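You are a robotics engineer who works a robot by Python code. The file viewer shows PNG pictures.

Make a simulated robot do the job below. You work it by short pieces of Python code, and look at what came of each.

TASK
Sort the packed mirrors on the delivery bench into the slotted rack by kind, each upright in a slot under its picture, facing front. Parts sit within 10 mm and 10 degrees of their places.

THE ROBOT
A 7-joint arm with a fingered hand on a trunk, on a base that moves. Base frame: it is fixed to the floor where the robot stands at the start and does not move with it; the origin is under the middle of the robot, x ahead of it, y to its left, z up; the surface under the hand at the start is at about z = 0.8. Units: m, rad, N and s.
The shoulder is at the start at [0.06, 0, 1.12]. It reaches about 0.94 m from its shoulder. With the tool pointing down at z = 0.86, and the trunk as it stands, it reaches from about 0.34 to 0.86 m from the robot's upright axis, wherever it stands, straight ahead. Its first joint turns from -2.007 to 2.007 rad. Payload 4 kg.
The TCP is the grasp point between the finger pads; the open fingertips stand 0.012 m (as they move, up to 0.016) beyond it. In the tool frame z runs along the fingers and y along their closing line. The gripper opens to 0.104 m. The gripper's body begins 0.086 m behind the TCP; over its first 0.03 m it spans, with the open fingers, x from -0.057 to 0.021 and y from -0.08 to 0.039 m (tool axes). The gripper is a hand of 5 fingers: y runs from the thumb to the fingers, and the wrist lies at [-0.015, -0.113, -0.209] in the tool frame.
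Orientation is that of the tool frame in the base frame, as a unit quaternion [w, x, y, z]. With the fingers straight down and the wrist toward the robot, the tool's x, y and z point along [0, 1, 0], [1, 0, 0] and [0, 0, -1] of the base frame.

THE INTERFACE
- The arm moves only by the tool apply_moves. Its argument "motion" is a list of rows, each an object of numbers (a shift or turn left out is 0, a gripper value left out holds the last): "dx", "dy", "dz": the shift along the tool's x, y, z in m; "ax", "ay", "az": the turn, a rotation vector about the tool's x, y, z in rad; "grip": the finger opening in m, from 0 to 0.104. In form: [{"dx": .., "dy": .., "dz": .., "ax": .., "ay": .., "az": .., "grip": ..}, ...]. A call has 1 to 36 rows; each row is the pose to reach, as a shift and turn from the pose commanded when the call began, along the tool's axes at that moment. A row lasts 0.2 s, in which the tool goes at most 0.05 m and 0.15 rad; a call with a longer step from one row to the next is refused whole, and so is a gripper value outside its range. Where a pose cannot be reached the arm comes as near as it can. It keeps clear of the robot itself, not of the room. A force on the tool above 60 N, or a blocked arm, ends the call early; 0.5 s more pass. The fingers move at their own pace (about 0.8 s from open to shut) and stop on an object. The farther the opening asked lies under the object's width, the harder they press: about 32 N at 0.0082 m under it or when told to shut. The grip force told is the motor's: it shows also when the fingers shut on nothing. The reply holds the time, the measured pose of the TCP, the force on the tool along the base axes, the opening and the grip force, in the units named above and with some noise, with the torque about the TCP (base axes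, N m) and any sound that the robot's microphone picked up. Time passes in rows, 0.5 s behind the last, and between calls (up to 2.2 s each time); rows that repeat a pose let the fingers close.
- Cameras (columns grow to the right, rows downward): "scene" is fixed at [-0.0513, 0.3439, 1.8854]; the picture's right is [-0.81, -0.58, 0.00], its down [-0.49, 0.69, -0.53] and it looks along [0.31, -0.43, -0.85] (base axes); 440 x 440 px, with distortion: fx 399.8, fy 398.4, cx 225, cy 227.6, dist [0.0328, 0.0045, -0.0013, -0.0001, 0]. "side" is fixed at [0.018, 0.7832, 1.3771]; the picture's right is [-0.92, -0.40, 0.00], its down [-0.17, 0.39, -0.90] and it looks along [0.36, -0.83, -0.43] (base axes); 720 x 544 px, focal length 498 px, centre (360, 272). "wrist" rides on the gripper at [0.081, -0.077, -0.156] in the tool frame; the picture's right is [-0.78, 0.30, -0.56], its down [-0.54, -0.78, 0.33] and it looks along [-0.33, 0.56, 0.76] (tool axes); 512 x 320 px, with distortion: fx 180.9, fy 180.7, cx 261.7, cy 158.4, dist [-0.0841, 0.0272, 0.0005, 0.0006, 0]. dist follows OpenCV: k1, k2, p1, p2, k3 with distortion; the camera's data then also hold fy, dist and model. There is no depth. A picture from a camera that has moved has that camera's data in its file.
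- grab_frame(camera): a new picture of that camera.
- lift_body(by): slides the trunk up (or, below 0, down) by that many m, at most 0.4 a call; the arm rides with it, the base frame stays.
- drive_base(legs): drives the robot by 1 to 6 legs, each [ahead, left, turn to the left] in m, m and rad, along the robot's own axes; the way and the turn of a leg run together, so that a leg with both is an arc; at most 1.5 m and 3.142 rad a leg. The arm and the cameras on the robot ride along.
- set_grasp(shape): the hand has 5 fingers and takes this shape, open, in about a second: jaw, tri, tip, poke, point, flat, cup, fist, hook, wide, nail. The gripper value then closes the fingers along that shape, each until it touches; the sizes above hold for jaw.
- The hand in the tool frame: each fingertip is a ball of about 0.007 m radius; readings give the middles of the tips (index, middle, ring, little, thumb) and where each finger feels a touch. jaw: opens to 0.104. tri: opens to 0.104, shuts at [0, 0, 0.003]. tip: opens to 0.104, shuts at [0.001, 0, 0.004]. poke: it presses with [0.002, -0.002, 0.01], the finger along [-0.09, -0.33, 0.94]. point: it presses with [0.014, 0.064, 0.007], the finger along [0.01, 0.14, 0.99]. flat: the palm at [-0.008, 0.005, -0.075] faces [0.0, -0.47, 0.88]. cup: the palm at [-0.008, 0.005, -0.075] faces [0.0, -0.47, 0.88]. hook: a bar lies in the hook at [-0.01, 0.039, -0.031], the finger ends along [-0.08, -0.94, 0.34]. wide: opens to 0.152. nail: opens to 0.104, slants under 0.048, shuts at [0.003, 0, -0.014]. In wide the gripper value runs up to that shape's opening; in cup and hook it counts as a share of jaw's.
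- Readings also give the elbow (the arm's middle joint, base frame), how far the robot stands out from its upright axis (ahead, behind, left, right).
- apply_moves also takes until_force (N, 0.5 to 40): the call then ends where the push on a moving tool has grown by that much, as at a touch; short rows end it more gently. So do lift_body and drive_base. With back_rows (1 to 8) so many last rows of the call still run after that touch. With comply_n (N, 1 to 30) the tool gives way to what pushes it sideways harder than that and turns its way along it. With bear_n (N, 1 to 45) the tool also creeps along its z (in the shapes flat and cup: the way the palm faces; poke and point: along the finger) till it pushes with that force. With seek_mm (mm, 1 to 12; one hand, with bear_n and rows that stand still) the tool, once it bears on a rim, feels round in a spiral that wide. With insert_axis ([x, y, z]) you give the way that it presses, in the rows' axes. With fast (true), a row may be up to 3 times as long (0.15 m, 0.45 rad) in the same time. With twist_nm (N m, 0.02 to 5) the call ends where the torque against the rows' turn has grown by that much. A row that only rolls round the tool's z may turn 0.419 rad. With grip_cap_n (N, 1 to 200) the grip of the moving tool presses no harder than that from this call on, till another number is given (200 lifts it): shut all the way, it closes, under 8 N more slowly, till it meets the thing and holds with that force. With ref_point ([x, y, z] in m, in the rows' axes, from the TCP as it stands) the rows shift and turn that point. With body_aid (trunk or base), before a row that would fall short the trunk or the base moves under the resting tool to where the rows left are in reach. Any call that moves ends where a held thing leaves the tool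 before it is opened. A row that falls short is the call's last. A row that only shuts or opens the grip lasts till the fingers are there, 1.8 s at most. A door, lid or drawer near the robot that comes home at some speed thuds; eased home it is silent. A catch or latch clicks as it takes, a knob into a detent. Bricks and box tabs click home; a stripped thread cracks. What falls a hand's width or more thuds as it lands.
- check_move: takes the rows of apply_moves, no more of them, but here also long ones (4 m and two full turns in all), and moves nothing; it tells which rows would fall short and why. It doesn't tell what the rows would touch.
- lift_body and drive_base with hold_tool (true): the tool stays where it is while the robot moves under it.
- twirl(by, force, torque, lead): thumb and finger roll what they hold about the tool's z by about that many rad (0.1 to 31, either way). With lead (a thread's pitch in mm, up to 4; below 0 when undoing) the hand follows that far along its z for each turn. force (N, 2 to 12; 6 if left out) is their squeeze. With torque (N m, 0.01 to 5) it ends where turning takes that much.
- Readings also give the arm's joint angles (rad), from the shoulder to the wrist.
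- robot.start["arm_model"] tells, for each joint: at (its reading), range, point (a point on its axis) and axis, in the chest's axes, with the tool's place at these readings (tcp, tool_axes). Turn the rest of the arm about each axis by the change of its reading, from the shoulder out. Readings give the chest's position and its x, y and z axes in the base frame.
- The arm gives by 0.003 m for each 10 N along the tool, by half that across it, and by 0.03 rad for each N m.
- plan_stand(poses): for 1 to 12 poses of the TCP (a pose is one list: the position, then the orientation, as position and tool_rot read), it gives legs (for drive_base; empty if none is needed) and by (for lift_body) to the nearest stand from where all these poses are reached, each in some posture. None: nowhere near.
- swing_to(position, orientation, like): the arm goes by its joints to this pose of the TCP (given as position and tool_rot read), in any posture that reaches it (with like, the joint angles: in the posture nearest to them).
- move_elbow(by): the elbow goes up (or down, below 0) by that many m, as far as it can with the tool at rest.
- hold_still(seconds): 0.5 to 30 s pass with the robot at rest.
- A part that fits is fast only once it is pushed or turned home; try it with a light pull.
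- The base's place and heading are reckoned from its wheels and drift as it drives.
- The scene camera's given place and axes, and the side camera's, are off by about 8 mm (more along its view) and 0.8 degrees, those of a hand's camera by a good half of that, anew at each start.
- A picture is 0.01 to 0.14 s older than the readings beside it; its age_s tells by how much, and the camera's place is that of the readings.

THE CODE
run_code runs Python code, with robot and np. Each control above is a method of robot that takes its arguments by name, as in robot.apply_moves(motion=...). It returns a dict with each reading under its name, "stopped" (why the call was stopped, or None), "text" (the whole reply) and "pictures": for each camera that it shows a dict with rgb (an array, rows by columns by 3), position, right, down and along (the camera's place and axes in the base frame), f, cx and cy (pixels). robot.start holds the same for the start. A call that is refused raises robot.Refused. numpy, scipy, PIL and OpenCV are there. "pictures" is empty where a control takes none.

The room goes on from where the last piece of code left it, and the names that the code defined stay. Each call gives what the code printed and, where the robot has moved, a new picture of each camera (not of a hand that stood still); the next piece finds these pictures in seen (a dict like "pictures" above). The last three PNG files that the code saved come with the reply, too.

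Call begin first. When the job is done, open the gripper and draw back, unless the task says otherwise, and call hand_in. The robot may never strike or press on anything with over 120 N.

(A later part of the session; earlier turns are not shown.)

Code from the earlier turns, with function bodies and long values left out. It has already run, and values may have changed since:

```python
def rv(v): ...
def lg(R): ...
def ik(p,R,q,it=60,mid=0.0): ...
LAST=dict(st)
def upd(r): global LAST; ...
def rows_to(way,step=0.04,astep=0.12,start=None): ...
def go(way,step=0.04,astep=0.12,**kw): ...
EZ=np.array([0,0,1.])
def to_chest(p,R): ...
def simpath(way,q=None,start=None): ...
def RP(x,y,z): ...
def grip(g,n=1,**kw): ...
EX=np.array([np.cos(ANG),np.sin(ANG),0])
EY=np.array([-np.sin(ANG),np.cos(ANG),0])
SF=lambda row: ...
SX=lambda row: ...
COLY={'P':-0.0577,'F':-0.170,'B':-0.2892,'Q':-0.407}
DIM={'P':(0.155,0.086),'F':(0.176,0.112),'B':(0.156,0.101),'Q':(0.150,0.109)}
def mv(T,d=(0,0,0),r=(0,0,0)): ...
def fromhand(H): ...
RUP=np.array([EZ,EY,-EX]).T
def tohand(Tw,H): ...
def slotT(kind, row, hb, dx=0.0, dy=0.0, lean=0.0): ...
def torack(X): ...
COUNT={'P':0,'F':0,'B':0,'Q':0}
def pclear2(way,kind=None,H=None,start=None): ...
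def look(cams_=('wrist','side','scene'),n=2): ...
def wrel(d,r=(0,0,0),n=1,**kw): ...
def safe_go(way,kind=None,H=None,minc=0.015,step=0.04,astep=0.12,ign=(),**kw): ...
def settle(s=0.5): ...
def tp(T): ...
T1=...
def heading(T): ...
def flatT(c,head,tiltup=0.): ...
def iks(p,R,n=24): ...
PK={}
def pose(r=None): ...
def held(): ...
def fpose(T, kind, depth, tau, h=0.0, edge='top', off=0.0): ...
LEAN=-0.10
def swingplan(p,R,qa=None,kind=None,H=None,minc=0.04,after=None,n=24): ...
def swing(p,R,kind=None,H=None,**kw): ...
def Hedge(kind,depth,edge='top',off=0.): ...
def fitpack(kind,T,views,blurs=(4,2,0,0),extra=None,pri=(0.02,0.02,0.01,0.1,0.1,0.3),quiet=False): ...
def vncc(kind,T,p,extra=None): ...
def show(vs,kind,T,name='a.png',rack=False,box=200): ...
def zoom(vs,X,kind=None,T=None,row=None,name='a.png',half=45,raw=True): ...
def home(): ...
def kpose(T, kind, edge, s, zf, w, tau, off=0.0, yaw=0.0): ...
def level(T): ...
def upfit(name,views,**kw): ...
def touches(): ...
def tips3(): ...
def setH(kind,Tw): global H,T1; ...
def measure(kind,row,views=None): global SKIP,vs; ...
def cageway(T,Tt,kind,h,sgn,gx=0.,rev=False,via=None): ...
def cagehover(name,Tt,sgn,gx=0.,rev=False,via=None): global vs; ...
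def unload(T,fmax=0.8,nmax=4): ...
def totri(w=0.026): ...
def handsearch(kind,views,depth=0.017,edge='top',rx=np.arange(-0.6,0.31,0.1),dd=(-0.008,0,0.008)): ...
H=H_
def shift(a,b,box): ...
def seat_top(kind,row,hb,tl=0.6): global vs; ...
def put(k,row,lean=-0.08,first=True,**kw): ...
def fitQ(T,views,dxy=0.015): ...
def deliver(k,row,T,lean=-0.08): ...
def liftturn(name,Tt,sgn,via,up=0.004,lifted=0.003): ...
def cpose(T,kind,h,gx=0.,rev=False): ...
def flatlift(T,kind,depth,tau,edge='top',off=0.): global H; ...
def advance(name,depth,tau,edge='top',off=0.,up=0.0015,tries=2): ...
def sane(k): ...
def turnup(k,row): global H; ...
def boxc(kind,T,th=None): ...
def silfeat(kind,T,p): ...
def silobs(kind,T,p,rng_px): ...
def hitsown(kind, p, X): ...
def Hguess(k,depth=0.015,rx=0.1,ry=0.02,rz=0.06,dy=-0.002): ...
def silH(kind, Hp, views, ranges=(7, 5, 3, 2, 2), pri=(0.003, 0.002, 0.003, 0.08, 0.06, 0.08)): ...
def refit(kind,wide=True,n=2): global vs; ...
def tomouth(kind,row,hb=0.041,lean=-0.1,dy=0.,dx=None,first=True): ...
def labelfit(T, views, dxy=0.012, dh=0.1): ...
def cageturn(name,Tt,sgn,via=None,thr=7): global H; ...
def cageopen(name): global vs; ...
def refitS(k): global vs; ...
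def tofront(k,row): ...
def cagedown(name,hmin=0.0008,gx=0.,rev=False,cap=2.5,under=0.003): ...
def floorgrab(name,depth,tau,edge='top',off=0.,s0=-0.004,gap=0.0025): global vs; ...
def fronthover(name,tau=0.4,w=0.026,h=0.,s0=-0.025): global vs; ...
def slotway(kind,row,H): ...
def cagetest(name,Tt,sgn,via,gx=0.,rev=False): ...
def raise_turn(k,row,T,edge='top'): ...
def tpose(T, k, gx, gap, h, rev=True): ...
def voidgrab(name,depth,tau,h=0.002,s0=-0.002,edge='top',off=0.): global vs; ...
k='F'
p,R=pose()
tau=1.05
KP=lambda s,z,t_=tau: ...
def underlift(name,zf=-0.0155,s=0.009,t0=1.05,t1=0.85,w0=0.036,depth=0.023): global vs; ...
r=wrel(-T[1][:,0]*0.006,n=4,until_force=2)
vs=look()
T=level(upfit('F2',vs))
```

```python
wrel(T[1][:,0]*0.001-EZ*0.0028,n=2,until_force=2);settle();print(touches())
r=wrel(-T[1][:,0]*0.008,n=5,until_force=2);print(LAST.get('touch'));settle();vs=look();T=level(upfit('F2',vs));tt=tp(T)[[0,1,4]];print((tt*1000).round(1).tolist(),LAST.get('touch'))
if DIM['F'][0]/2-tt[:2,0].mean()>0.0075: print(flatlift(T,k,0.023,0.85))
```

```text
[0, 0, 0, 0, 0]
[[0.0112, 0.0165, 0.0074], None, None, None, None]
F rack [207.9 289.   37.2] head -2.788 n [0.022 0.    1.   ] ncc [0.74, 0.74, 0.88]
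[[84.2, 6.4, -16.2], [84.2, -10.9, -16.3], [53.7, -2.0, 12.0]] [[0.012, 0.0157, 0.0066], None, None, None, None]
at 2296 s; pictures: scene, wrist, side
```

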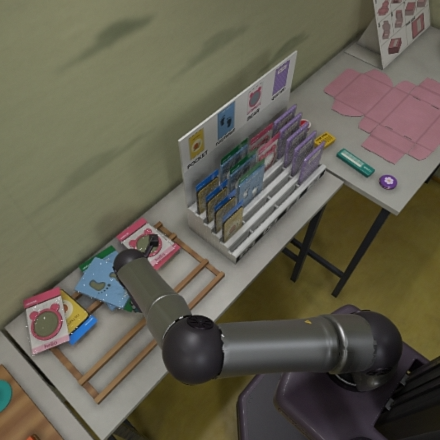

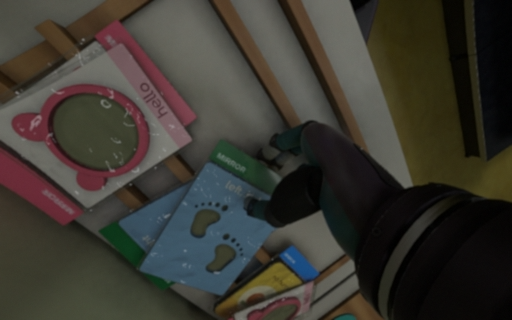

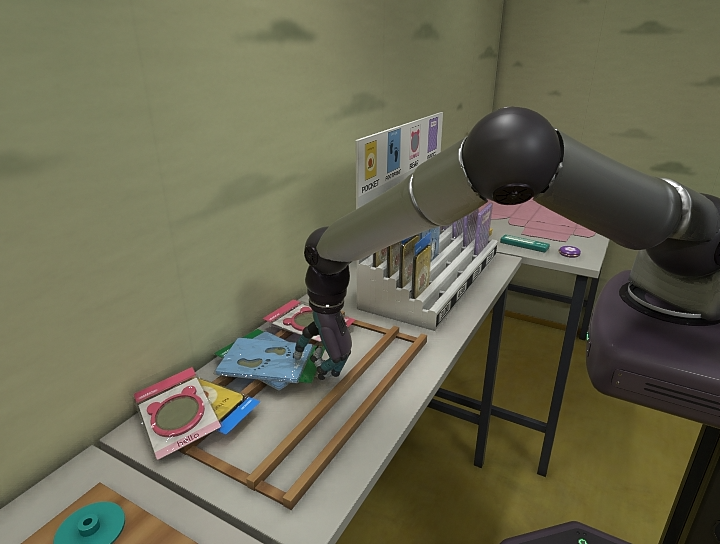

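```python
wrel(EZ*0.013,n=7);settle();print(LAST.get('touch'))
wrel(-T[1][:,0]*0.0045,n=3,until_force=2);settle();print(LAST.get('touch'));vs=look()
T2=fitpack(k,mv(T,(0,0,0.004),(0,-0.06,0)),vs,pri=(.01,.01,.005,.03,.06,.1));tt=tp(T2)[[0,1,4]];print((tt*1000).round(1).tolist())
if DIM['F'][0]/2-tt[:2,0].mean()>0.0065: print(flatlift(T,k,0.023,0.78))
```

```text
[[0.0093, 0.0208, -0.007], None, None, None, None]
[[0.0106, 0.0199, 0.001], None, None, None, None]
F rack [214.  291.9  41.6] head -2.782 n [0.053 0.097 0.994] ncc [0.8, 0.75, 0.87]
[[84.3, 4.5, -14.9], [84.5, -11.9, -14.5], [56.2, -0.4, 15.2]]
at 2300 s; pictures: scene, wrist, side
```

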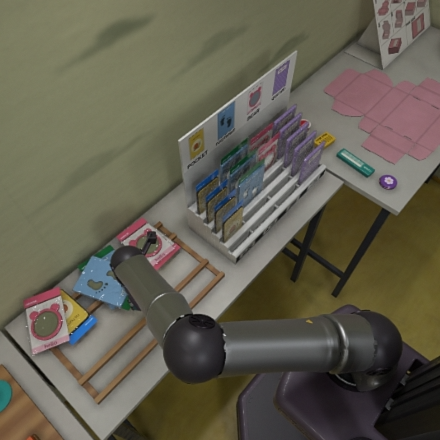

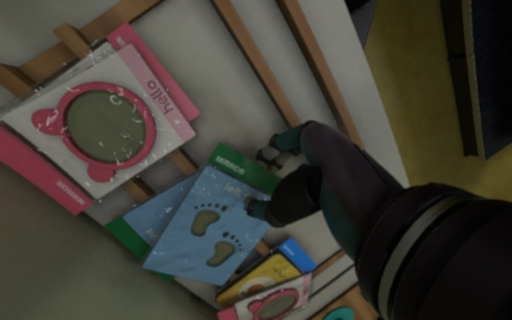

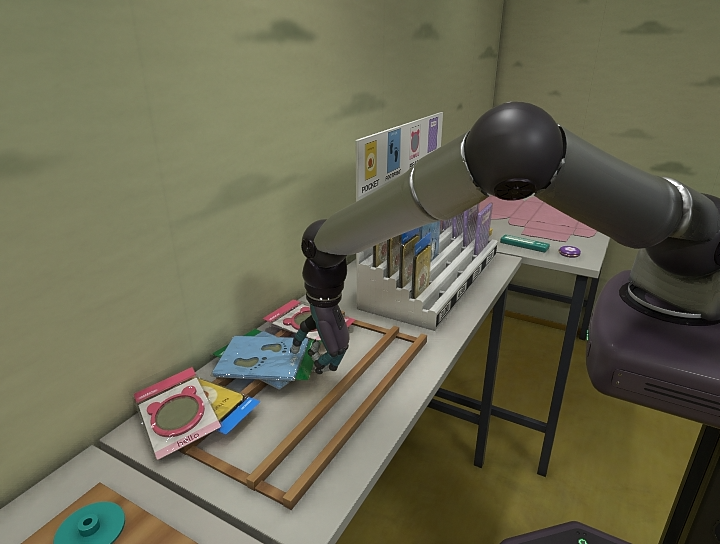

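```python
Tl=flatT(T2[0],heading(T2),0.085)
print(flatlift(Tl,k,0.020,0.75));refitS(k);show(vs,k,T1)
```

```text
w0.0109 g6.1 Fz0.5 i 17.9,3.2 >-0.4,-8.7 | m 16.1,4.1 >-2.9,-3.3 | r -5.3,-65.1 | t -3.9,2.0 >0.3,7.0 
w0.0052 g5.9 Fz-0.0 i 14.8,3.8 >-4.1,-5.9 | m 12.6,2.7 >-4.4,-2.9 | r -4.4,-66.2 | t -1.0,1.6 >2.3,4.9 
w0.0059 g6.2 Fz-0.5 i 13.5,3.2 >-4.6,0.3 | m 12.1,3.5 >-6.8,-0.9 | r -4.4,-66.2 | t -0.9,1.0 >5.6,1.3 
t2312 w5.4 g13.0 7.8 13.5 3.2* | -8.5 12.1 3.5* | -0.1 -0.4 1.2*
True
[[0.43, 0.2, 0.008, 0.0], [0.34, 0.15, 0.008, 0.0], [0.31, 0.2, 0.0, -0.1], [0.29, 0.05, 0.0, -0.1]]
F rack [252.6 304.6 143.3] head -2.775 n [0.59  0.103 0.801] ncc [0.04, 0.33, 0.11]
pinch [69.8 -1.  -2.5] rot [ 0.208 -0.033  0.018] bot [318.  329.9  86. ] [-2.546  0.265 -1.266] g 13.7
at 2313 s; pictures: scene, wrist, side, a.png
```

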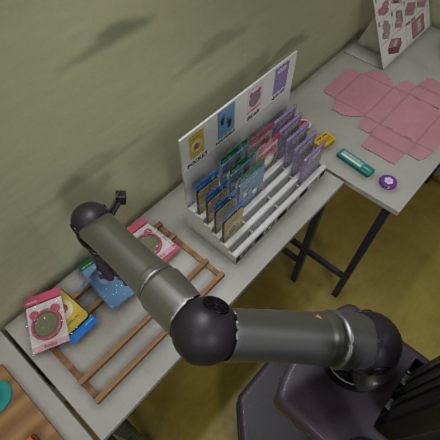

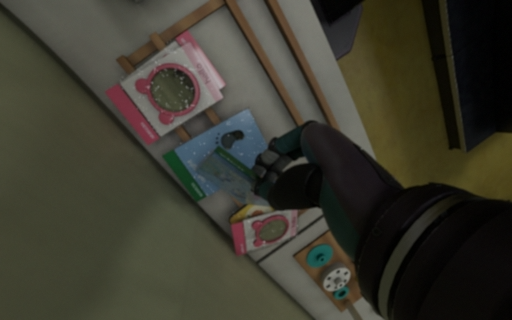

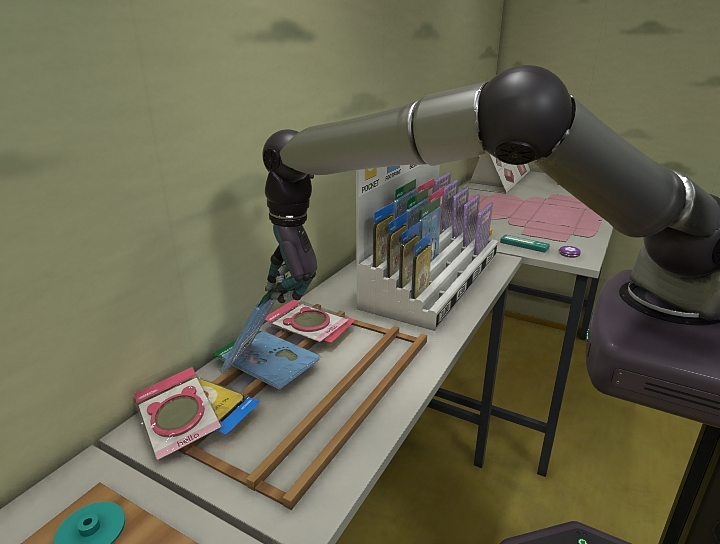

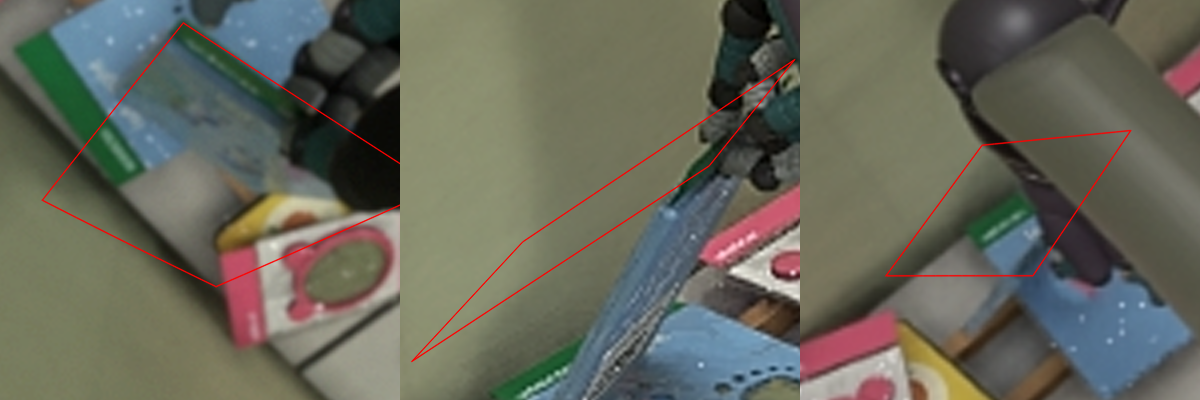

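```python
def pinchy():
    f=np.array(LAST['fingertips']);return (f[:2,1].mean()+f[4,1])/2
def handsearch(kind,views,depth=0.015,edge='top',rx=np.arange(-0.6,0.31,0.1),dd=(-0.006,0,0.006)):
    out=[];dy=pinchy()-0.001
    for a in rx:
        for d_ in dd:
            for rz in(-0.1,0,0.1):
                Tw=fromhand(Hguess(kind,depth+d_,a,0.02,rz,dy));out.append((sum(vncc(kind,Tw,v)[0] for v in views),a,d_,rz,Tw))
    out.sort(key=lambda t:-t[0]);print([np.round(o[:4],3).tolist() for o in out[:2]]);return out[0][-1]
def sane(k):
    pin=H[1].T@(np.array([0,pinchy(),0.003])-H[0]);r=lg(H[1]@Hedge(k,0)[1].T)
    ok=held() and 0.005<DIM[k][0]/2-pin[0]<0.032 and abs(pin[1])<0.008 and -0.012<pin[2]<0 and np.abs(r).max()<0.26
    if not ok: print('NOT SANE',pin)
    return ok
H=Hguess(k,0.015,-0.2,0,0,0.006)
raise_turn(k,2,Tl);show(vs,k,T1,'b.png');print(sane(k))
```

```text
t2316 w4.7 g13.1 7.2 12.4 3.4* | -8.5 12.0 3.0* | 0.0 -0.2 1.6*
swing 0.87 0.052 0.05 [-0.18  0.    0.01  1.95 -0.21  0.56  0.33] -> [-0.389, 0.003, -0.197, 1.95, -0.211, 0.562, 0.326]
[[1.7, 0.05, 0.0, 0.0], [1.68, 0.05, 0.0, 0.1]]
F rack [ 32.2 161.4 256.7] head 0.337 n [-0.983  0.178  0.044] ncc [0.65, 0.63, 0.68]
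pinch [77.9 -3.   1.4] rot [ 0.044 -0.016  0.063] bot [ 32.1 159.7 166.1] [-0.061  0.045  0.017] g 13.0
t2320 w4.7 g13.0 8.0 12.4 2.6* | -9.1 11.1 4.5* | -0.7 0.6 1.0*
True
at 2320 s; pictures: scene, wrist, side, b.png
```

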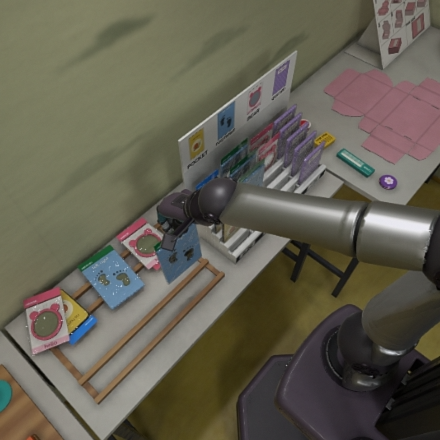

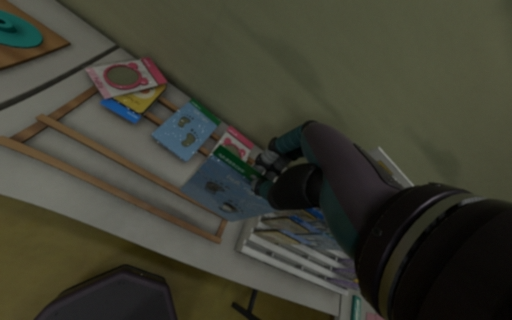

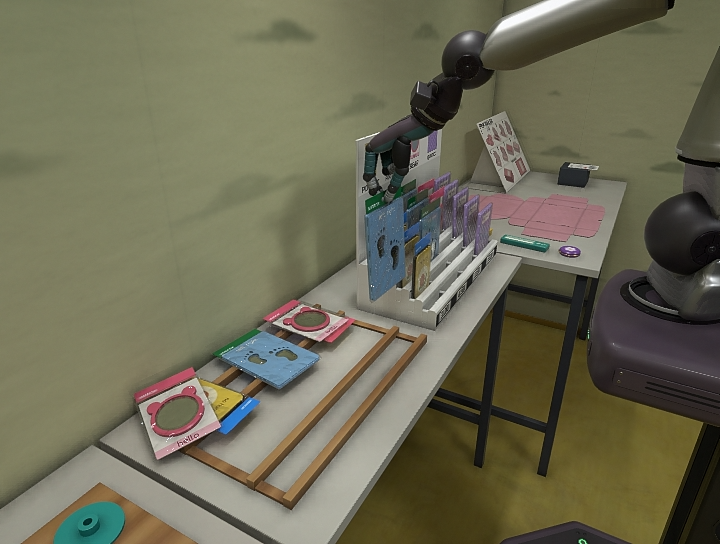

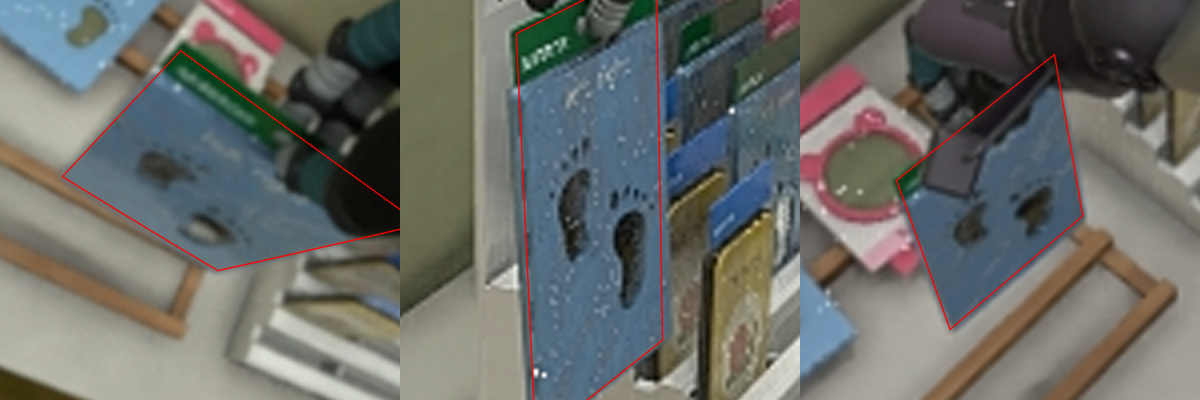

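```python
del PK['F2']
tofront(k,2);tips3()
if sane(k): put(k,2,lean=-0.07)
```

```text
sil [('wr', 21, 0.26), ('si', 21, 0.63), ('sc', 22, 0.12)] pinch [70.7 -1.6  2.3] rot [ 0.111 -0.027  0.048] bot [ -31.5 -173.2  118.7] [0.015 0.019 0.016] g 12.8
{'P2': (0.012, 0), 'rail3': (0.017, 0), 'rail2': (0.023, 0), 'F3': (0.034, 0)} [-1.8615 -0.3142 -2.5656  1.9582  0.9774  0.4948 -1.6055] 0.019831349676099445 0.20306408331875409 0.0 would fall short: row 1 (row 1: joint 2, 3 at its end (1 is at the shoulder); short by 0.032 m and 0.052 rad; another posture of the arm reaches the last pose; with body_aid the robot looks for a place from which the rows are in reach)
fingertips at the last pose, as now bent (base frame): [[0.264, -0.29, 1.058], [0.263, -0.309, 1.057], [0.233, -0.324, 1.122], [0.229, -0.336, 1.126], [0.251, -0.298, 1.058]]
Traceback (most recent call last):
  File "code187", line 2, in <module>
    tofront(k,2);tips3()
    ~~~~~~~^^^^^
  File "code154", line 8, in tofront
    safe_go(slotway(k,row,H)[2:],k,H,minc=0.005,step=0.02);refit(k)
    ~~~~~~~^^^^^^^^^^^^^^^^^^^^^^^^^^^^^^^^^^^^^^^^^^^^^^^
  File "code39", line 13, in safe_go
    print(c,q,e,ac,mm,r['text']);raise RuntimeError('path refused')
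                                 ^^^^^^^^^^^^^^^^^^^^^^^^^^^^^^^^^^
RuntimeError: path refused
at 2324 s; pictures: scene, wrist, side
```

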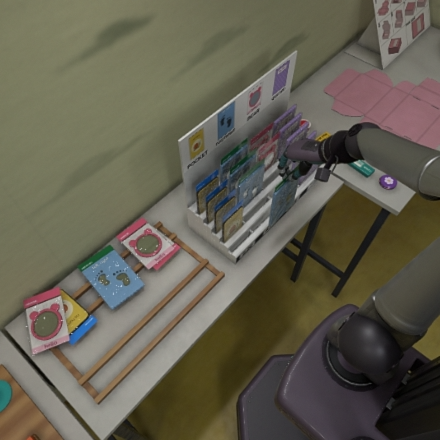

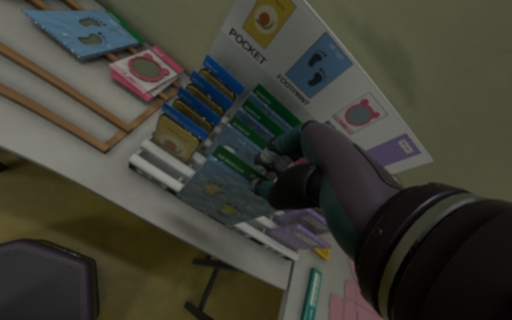

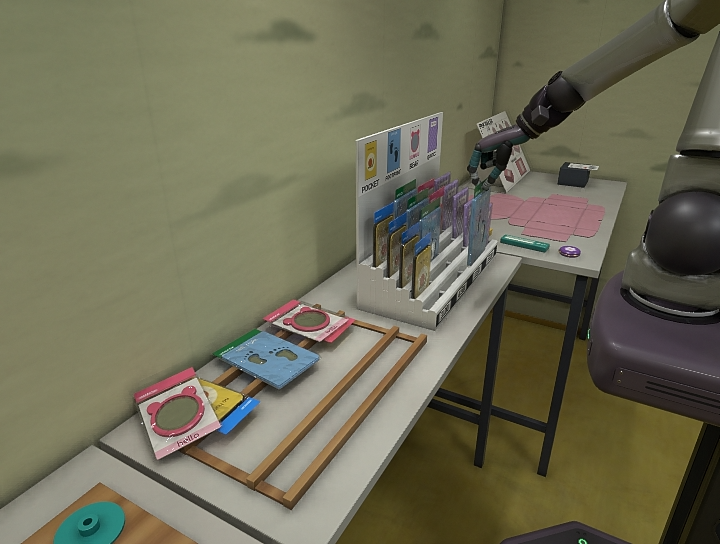

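```python
qa=np.array(LAST['joint angles']);print(qa);p,R=pose()
tail=[slotway(k,2,H)[2],tohand(slotT(k,2,0.0,lean=-0.07),H)]
for d in[(0,0,0),(0,0,0.03),(0.0,0.1,0.02),(0.03,0.33,0.03)]:
    tg=p+EX*d[0]+EY*d[1]+EZ*d[2];c=swingplan(tg,R,None,k,H,minc=0.0,after=None)
    print(d,[(round(s,2),round(m,3),q.round(2).tolist(),round(dev,3)) for s,m,q,dev in c[:2]])
print(robot.check_move(motion=rows_to([(p+EY*0.33+EX*0.04+EZ*0.03,R)]))['text'][:200],simpath([(p+EY*0.33+EX*0.04+EZ*0.03,R)]))
```

```text
[-1.491 -0.307 -2.234  1.932  0.578  0.611 -1.306]
(0, 0, 0) [(np.float64(0.6), np.float64(0.071), [0.82, 0.2, -0.05, 1.94, 0.94, 0.76, -1.57], np.float64(0.091)), (np.float64(0.55), np.float64(0.071), [1.07, 0.21, 0.22, 1.94, 0.87, 0.72, -1.52], np.float64(0.094))]
(0, 0, 0.03) [(np.float64(0.58), np.float64(0.073), [0.87, 0.16, 0.01, 1.9, 0.86, 0.81, -1.46], np.float64(0.087)), (np.float64(0.48), np.float64(0.073), [1.17, 0.16, 0.33, 1.9, 0.79, 0.77, -1.41], np.float64(0.091))]
(0.0, 0.1, 0.02) [(np.float64(0.4), np.float64(0.053), [0.65, -0.02, 0.01, 2.12, 0.86, 0.63, -1.32], np.float64(0.07)), (np.float64(0.4), np.float64(0.053), [0.62, -0.02, -0.02, 2.12, 0.86, 0.63, -1.32], np.float64(0.069))]
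(0.03, 0.33, 0.03) [(np.float64(0.3), np.float64(0.031), [-0.18, -0.11, 0.01, 2.18, -0.22, 0.35, 0.31], np.float64(0.052)), (np.float64(0.29), np.float64(0.031), [-0.15, -0.11, 0.04, 2.18, -0.21, 0.35, 0.3], np.float64(0.053))]
every row is in reach
fingertips at the last pose, as now bent (base frame): [[0.282, 0.039, 1.115], [0.281, 0.02, 1.114], [0.258, 0.005, 1.182], [0.255, -0.007, 1.186], [0.269, 0.031, 1.116]] (array([-1.7138,  0.5949, -1.8895,  2.1497,  1.1586,  0.672 , -0.8491]), np.float64(7.57245633799885e-05), np.float64(0.20306408255048064), np.float64(0.1377400151756878))
at 2324 s; pictures: scene, wrist, side
```

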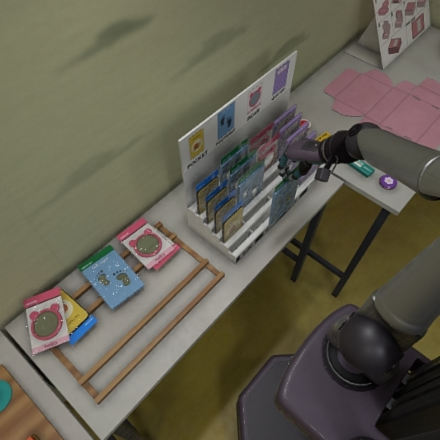

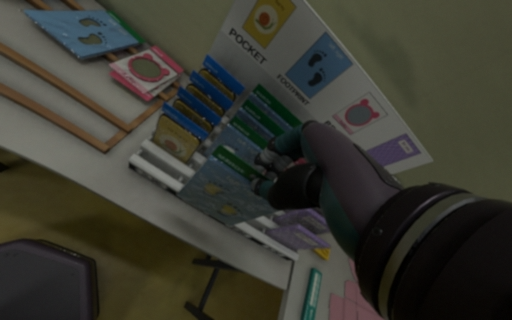

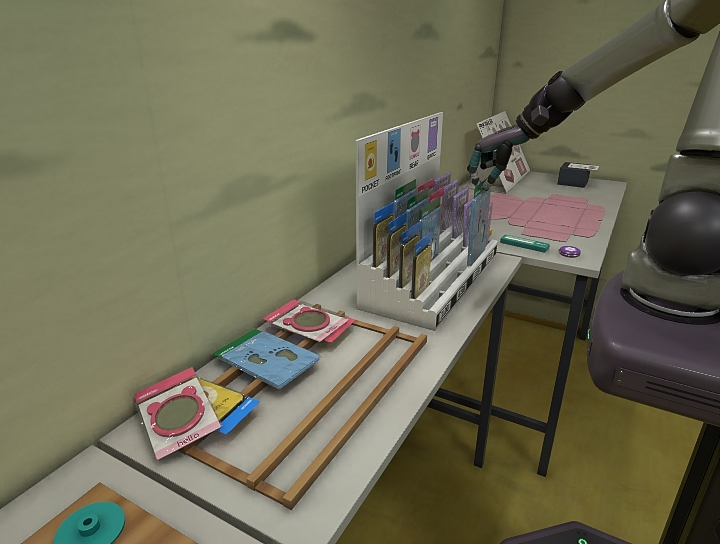

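```python
swing(p+EZ*0.015,R,k,H,minc=0.05,after=tail);refit(k);tips3();assert sane(k)
safe_go(slotway(k,2,H)[2:],k,H,minc=0.005,step=0.02);refit(k)
if sane(k): put(k,2,lean=-0.07)
```

```text
refused it found no way there; nothing moved
refused it found no way there; nothing moved
refused it found no way there; nothing moved
Traceback (most recent call last):
  File "code189", line 1, in <module>
    swing(p+EZ*0.015,R,k,H,minc=0.05,after=tail);refit(k);tips3();assert sane(k)
    ~~~~~^^^^^^^^^^^^^^^^^^^^^^^^^^^^^^^^^^^^^^^
  File "code86", line 21, in swing
    raise RuntimeError('no swing')
RuntimeError: no swing
at 2324 s; pictures: scene, wrist, side
```

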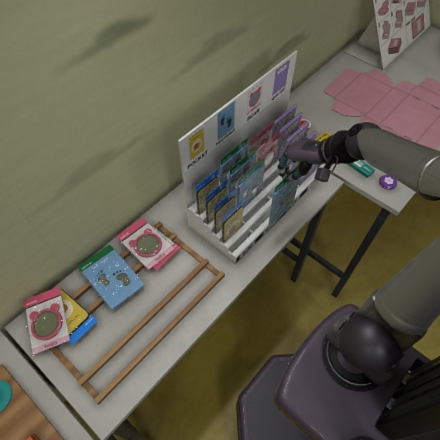

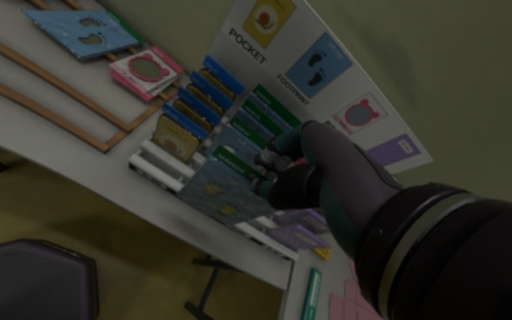

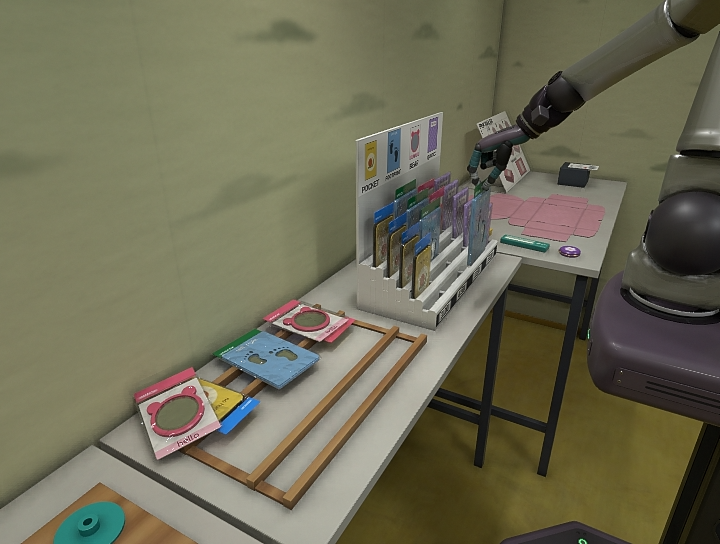

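```python
safe_go([(p+EY*0.10+EZ*0.015,R)],k,H,minc=0.02,step=0.02);print(LAST['joint angles'])
r=upd(robot.move_elbow(by=0.05));print(r['joint angles'],r['stopped']);tips3()
c=swingplan(p+EY*0.03+EZ*0.015,R,None,k,H,minc=0.03,after=tail);print([(round(s,2),round(m,3),q.round(2).tolist(),round(dev,3)) for s,m,q,dev in c[:3]])
```

```text
[-1.342, 0.026, -2.016, 2.122, 0.92, 0.654, -1.381]
[-1.342, 0.026, -2.018, 2.122, 0.92, 0.654, -1.381] None
t2328 w4.2 g13.0 10.1 12.3 2.9* | -10.0 11.1 2.7* | 0.0 0.6 1.2*
[(np.float64(1.14), np.float64(0.073), [0.81, 0.12, 0.0, 1.99, 0.9, 0.73, -1.48], np.float64(0.005)), (np.float64(1.09), np.float64(0.073), [0.67, 0.12, -0.15, 1.99, 0.92, 0.75, -1.49], np.float64(0.006)), (np.float64(1.04), np.float64(0.073), [1.11, 0.13, 0.32, 1.99, 0.84, 0.71, -1.44], np.float64(0.009))]
at 2328 s; pictures: scene, wrist, side
```

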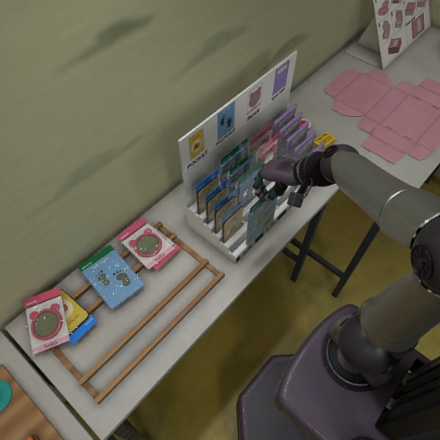

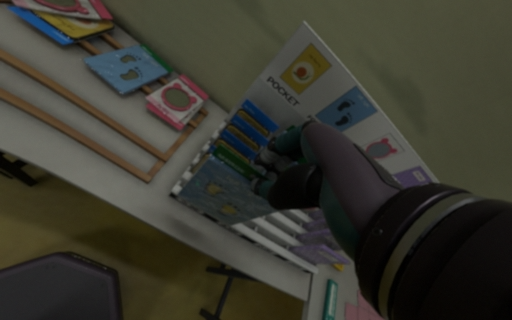

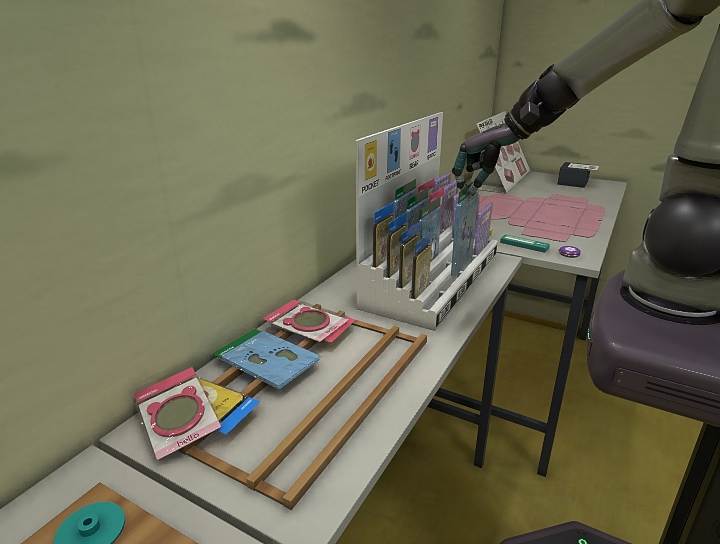

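```python
swing(p+EY*0.03+EZ*0.015,R,k,H,minc=0.04,after=tail)
safe_go(slotway(k,2,H)[1:2],k,H,minc=0.01,step=0.02);refit(k);tips3();assert sane(k)
safe_go(slotway(k,2,H)[2:],k,H,minc=0.005,step=0.02);refit(k)
if sane(k): put(k,2,lean=-0.07)
```

```text
refused it found no way there; nothing moved
refused it found no way there; nothing moved
refused it found no way there; nothing moved
Traceback (most recent call last):
  File "code191", line 1, in <module>
    swing(p+EY*0.03+EZ*0.015,R,k,H,minc=0.04,after=tail)
    ~~~~~^^^^^^^^^^^^^^^^^^^^^^^^^^^^^^^^^^^^^^^^^^^^^^^
  File "code86", line 21, in swing
    raise RuntimeError('no swing')
RuntimeError: no swing
at 2328 s; pictures: scene, wrist, side
```

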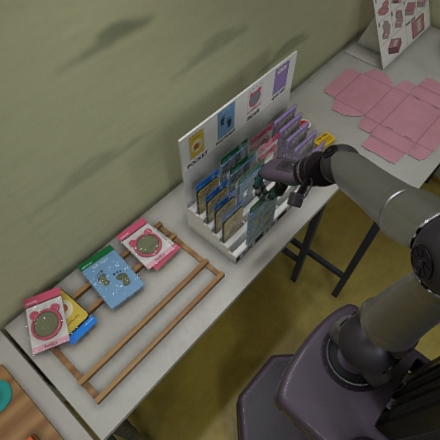

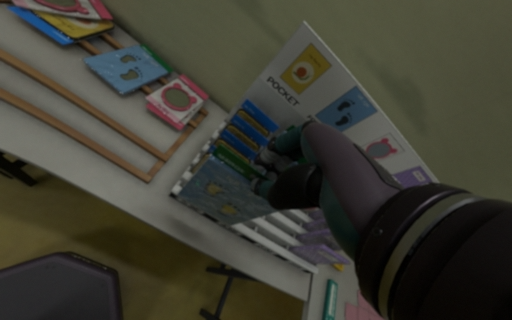

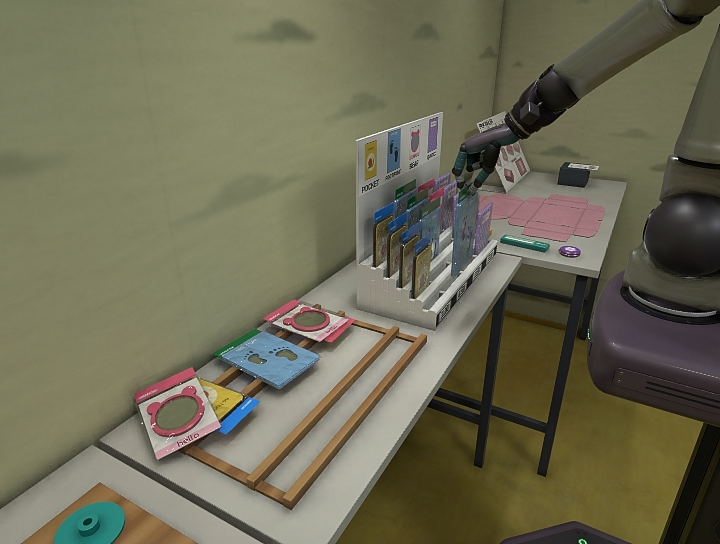

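```python
way=[tohand((RP(-0.01,0.06,0.24),RUP),H),tohand((RP(0.03,0.18,0.26),RUP),H)]
safe_go(way,k,H,minc=0.02,step=0.025);print(LAST['joint angles']);tips3()
tg=tohand((RP(0.05,0.17,0.24),RUP),H)
c=swingplan(*tg,None,k,H,minc=0.03,after=slotway(k,2,H),n=40);print([(round(s,2),round(m,3),q.round(2).tolist(),round(dev,3)) for s,m,q,dev in c[:3]])
swing(*tg,k,H,minc=0.03,after=slotway(k,2,H),n=40)
```

```text
[-1.662, 0.641, -1.848, 2.059, 1.161, 0.716, -0.764]
t2330 w3.9 g13.5 7.9 12.1 3.2* | -8.8 10.8 2.2* | -0.1 0.0 2.0*
[(np.float64(-4.85), np.float64(0.035), [-1.13, 0.06, -0.97, 2.04, -0.06, 0.31, 0.18], np.float64(0.063)), (np.float64(-4.91), np.float64(0.05), [-1.35, 0.09, -1.21, 2.04, 0.06, 0.31, 0.08], np.float64(0.047)), (np.float64(-4.93), np.float64(0.059), [-1.45, 0.12, -1.33, 2.04, 0.19, 0.32, -0.03], np.float64(0.036))]
Traceback (most recent call last):
  File "code192", line 5, in <module>
    swing(*tg,k,H,minc=0.03,after=slotway(k,2,H),n=40)
    ~~~~~^^^^^^^^^^^^^^^^^^^^^^^^^^^^^^^^^^^^^^^^^^^^^
  File "code86", line 21, in swing
    raise RuntimeError('no swing')
RuntimeError: no swing
at 2330 s; pictures: scene, wrist, side
```

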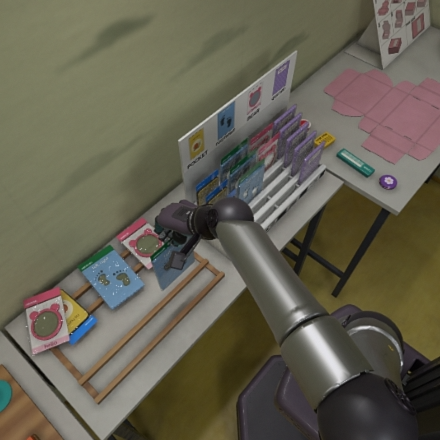

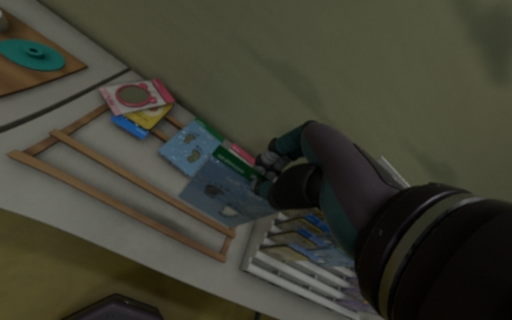

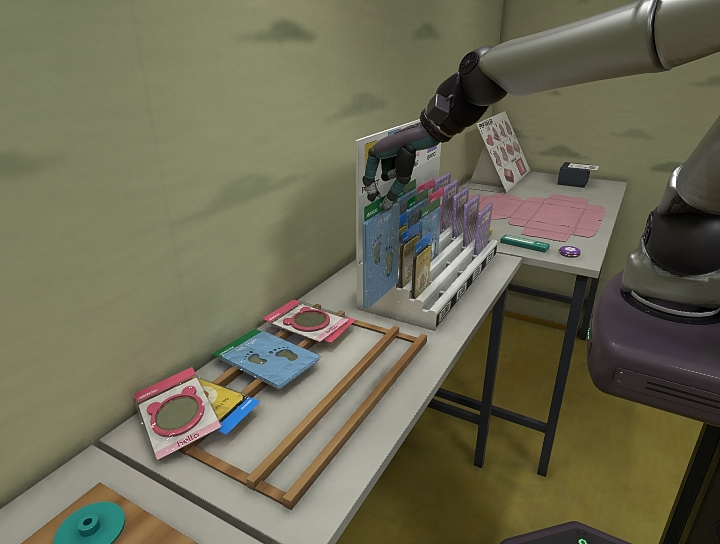

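```python
safe_go([tohand((RP(0.10,0.25,0.22),RUP),H)],k,H,minc=0.02,step=0.02);print(LAST['joint angles'],LAST['elbow'])
for i in range(2):
    r=upd(robot.move_elbow(by=0.12));print(r['joint angles'],r['elbow'],r['stopped'])
tips3();print(LAST['chest position'])
for dz in(0,0.05,0.1):
    out=[]
    for w in slotway(k,2,H)+[tohand(slotT(k,2,0.0,lean=-0.07),H)]:
        qs=iks(w[0]-EZ*dz,w[1],8);q=min(qs,key=lambda q:abs(q[2])+abs(q[4])*0.3);out.append(q.round(2).tolist())
    print(dz,out)
```

```text
[-1.405, 0.782, -1.497, 1.852, 1.26, 0.654, -0.625] [-0.0751, 0.2361, 1.3745]
[-0.983, 0.318, -0.733, 1.852, 0.066, 0.311, 0.257] [-0.0716, 0.0845, 1.4611] None
[-0.668, 0.264, -0.353, 1.854, -0.33, 0.323, 0.592] [-0.0645, 0.0499, 1.4651] None
t2335 w3.8 g12.6 7.9 12.1 3.2* | -8.2 10.8 3.2* | -0.1 0.0 2.0*
[-0.1999, 0.0091, 1.1289]
0 [[0.07, -0.17, -0.1, 2.37, 0.87, 0.22, -1.01], [0.98, 0.21, 0.08, 1.98, 1.05, 0.74, -1.69], [0.83, 0.34, 0.03, 1.9, 1.18, 0.65, -1.75], [0.77, 0.49, -0.0, 1.91, 1.39, 0.6, -1.98]]
0.05 [[0.51, -0.02, 0.32, 2.44, -1.24, -0.21, 1.09], [1.67, 0.47, 0.91, 2.03, 0.75, 0.42, -1.58], [0.89, 0.45, 0.11, 1.94, 1.34, 0.58, -1.97], [0.8, 0.61, 0.03, 1.92, -1.57, -0.57, 0.93]]
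0.1 [[0.37, 0.17, 0.19, 2.48, -0.52, -0.33, 0.32], [0.93, 0.44, 0.03, 2.06, -1.74, -0.64, 1.0], [0.81, 0.57, 0.01, 1.95, -1.58, -0.6, 0.93], [0.56, 0.75, -0.26, 1.91, -1.32, -0.74, 0.77]]
at 2335 s; pictures: scene, wrist, side
```

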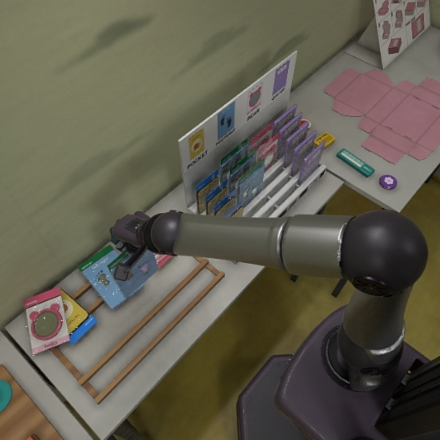

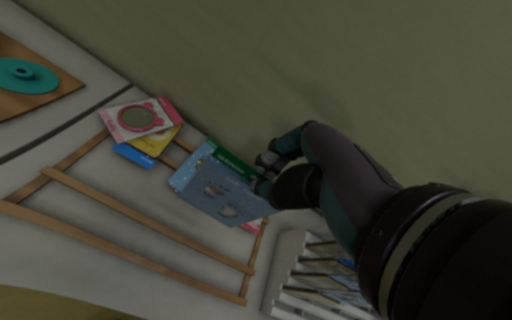

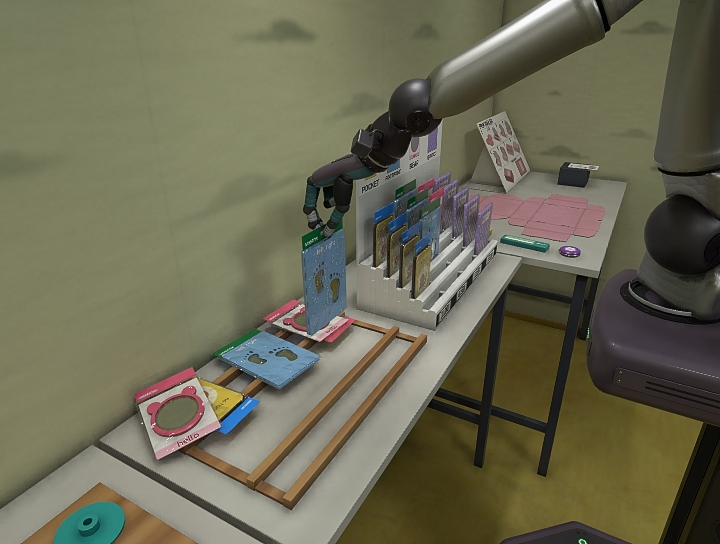

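```python
def slotway(kind,row,H):
    hb=0.06;ht=max(hb,0.10-SF(row));xf=0.008 if (COUNT['P']<5 and COUNT['F']<5) else -0.02
    def at(x_,y_,h_,ln): return tohand(slotT(kind,row,h_,dx=x_-SX(row),dy=y_-COLY[kind],lean=ln),H)
    ln=max(0.0,lg(H[1]@Hedge(kind,0)[1].T)[0])
    return [at(xf,0.07,ht,ln),at(min(xf,SX(row)-0.012),COLY[kind],ht,0.0),tohand(slotT(kind,row,hb,dx=-0.012,lean=LEAN*0.8),H)]
def jpath(way,n=6):
    q=np.array(LAST['joint angles']);pa,Ra=pose()
    for w in way:
        d=lg(Ra.T@w[1])
        for s in np.linspace(0,1,n+1)[1:]: q,e=ik(*to_chest(pa+(w[0]-pa)*s,Ra@rv(d*s)),q,15)
        print(q.round(2),round(e,4));pa,Ra=w[:2]
r=upd(robot.move_elbow(by=0.05));print(r['joint angles'])
refit(k);way=slotway(k,2,H);jpath(way);print(pclear2(way,k,H),robot.check_move(motion=rows_to(way+[tohand(slotT(k,2,0.0,lean=-0.07),H)]))['text'][:150])
```

```text
[-0.668, 0.264, -0.353, 1.854, -0.33, 0.321, 0.592]
sil [('wr', 29, 0.69), ('si', 42, 0.18), ('sc', 17, 0.92)] pinch [72.8 -1.5  1.2] rot [ 0.121 -0.013  0.027] bot [103.1 250.3 128.3] [ 0.019  0.011 -0.01 ] g 12.9
[-0.02  0.07 -0.14  2.12  0.35  0.33 -0.44] 0.0
[ 0.58  0.29 -0.26  1.91  1.11  0.71 -1.64] 0.0
[ 0.62  0.34 -0.21  1.92  1.29  0.69 -1.8 ] 0.0
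{'P2': (0.012, 2), 'rail3': (0.017, 2), 'rail2': (0.023, 2), 'heap': (0.031, 1)} every row is in reach
fingertips at the last pose, as now bent (base frame): [[0.276, -0.292, 0.995], [0.274, -0.308, 0.995], [0.245, -0.324, 1.059],
at 2336 s; pictures: scene, wrist, side
```

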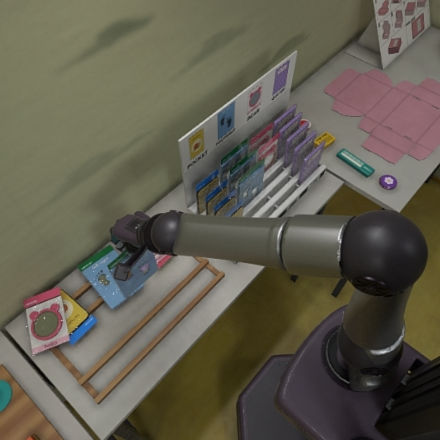

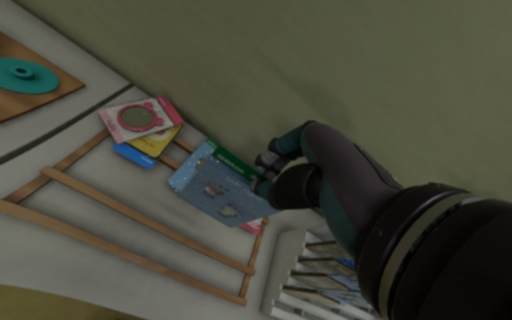

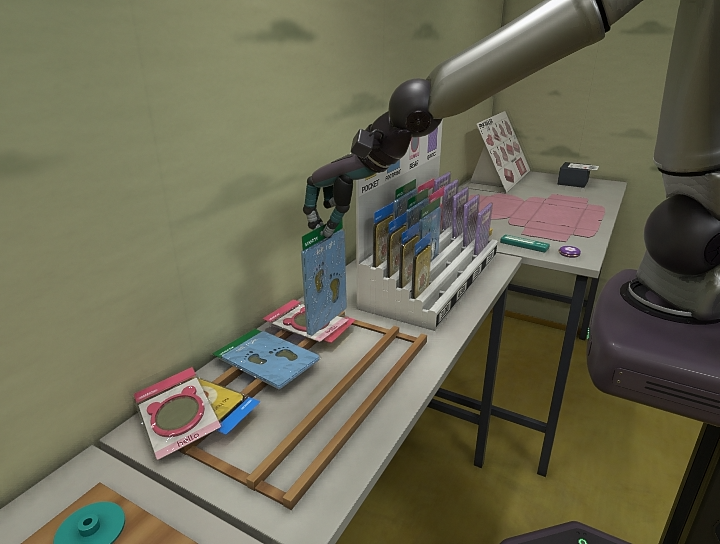

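```python
def tofront(k,row):
    way=slotway(k,row,H);c=robot.check_move(motion=rows_to(way+[tohand(slotT(k,row,0.0,lean=-0.07),H)]))['text'];assert 'every row is in reach' in c,c
    safe_go(way[:2],k,H,minc=0.010,step=0.025);print(LAST['joint angles']);refit(k);assert sane(k)
    safe_go(slotway(k,row,H)[2:],k,H,minc=0.005,step=0.02);refit(k)
tofront(k,2);tips3()
if sane(k): put(k,2,lean=-0.07)
```

```text
[0.583, 0.297, -0.26, 1.913, 1.114, 0.716, -1.639]
sil [('wr', 37, 0.35), ('si', 36, 0.14), ('sc', 28, 0.11)] pinch [73.  -1.7  1.7] rot [ 0.112 -0.035  0.061] bot [   8.6 -171.6   97.5] [-0.038 -0.009  0.015] g 12.7
sil [('wr', 33, 0.34), ('si', 22, 0.1), ('sc', 20, 0.15)] pinch [72.8 -1.8  1.4] rot [ 0.134 -0.032  0.06 ] bot [  38.3 -171.4   92.6] [ 0.001 -0.06   0.   ] g 12.8
t2343 w3.8 g12.8 9.7 12.8 3.3* | -9.1 10.5 3.0* | 1.7 -0.4 2.4*
sil [('wr', 32, 0.41), ('si', 16, 0.19), ('sc', 20, 0.13)] pinch [73.2 -3.8  3.5] rot [ 0.151 -0.021  0.052] bot [  48.3 -164.8   85.9] [ 0.01  -0.047 -0.017] g 13.2
sil [('wr', 33, 0.34), ('si', 18, 0.26), ('sc', 16, 0.22)] pinch [73.5 -3.3  2.4] rot [ 0.15  -0.038  0.064] bot [  55.5 -172.7   73.1] [-0.012 -0.071  0.015] g 12.6
[] end, dx,dy 0 0
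True
floor at hb 0.5 [ 0.1 -0.6  3.6]
None [-0.5  0.1  0.2] [[68.0, -165.5, 204.6], [68.3, -182.6, 204.3], [46.6, -173.7, 189.1]]
PLACED F 2 err mm [-2.2  1.9 -2.8] deg [ 1.2  1.  -0.8] [(0.58, 0.81), (0.25, 0.81), (0.26, 0.77)]
at 2386 s; pictures: scene, wrist, side, a.png
```

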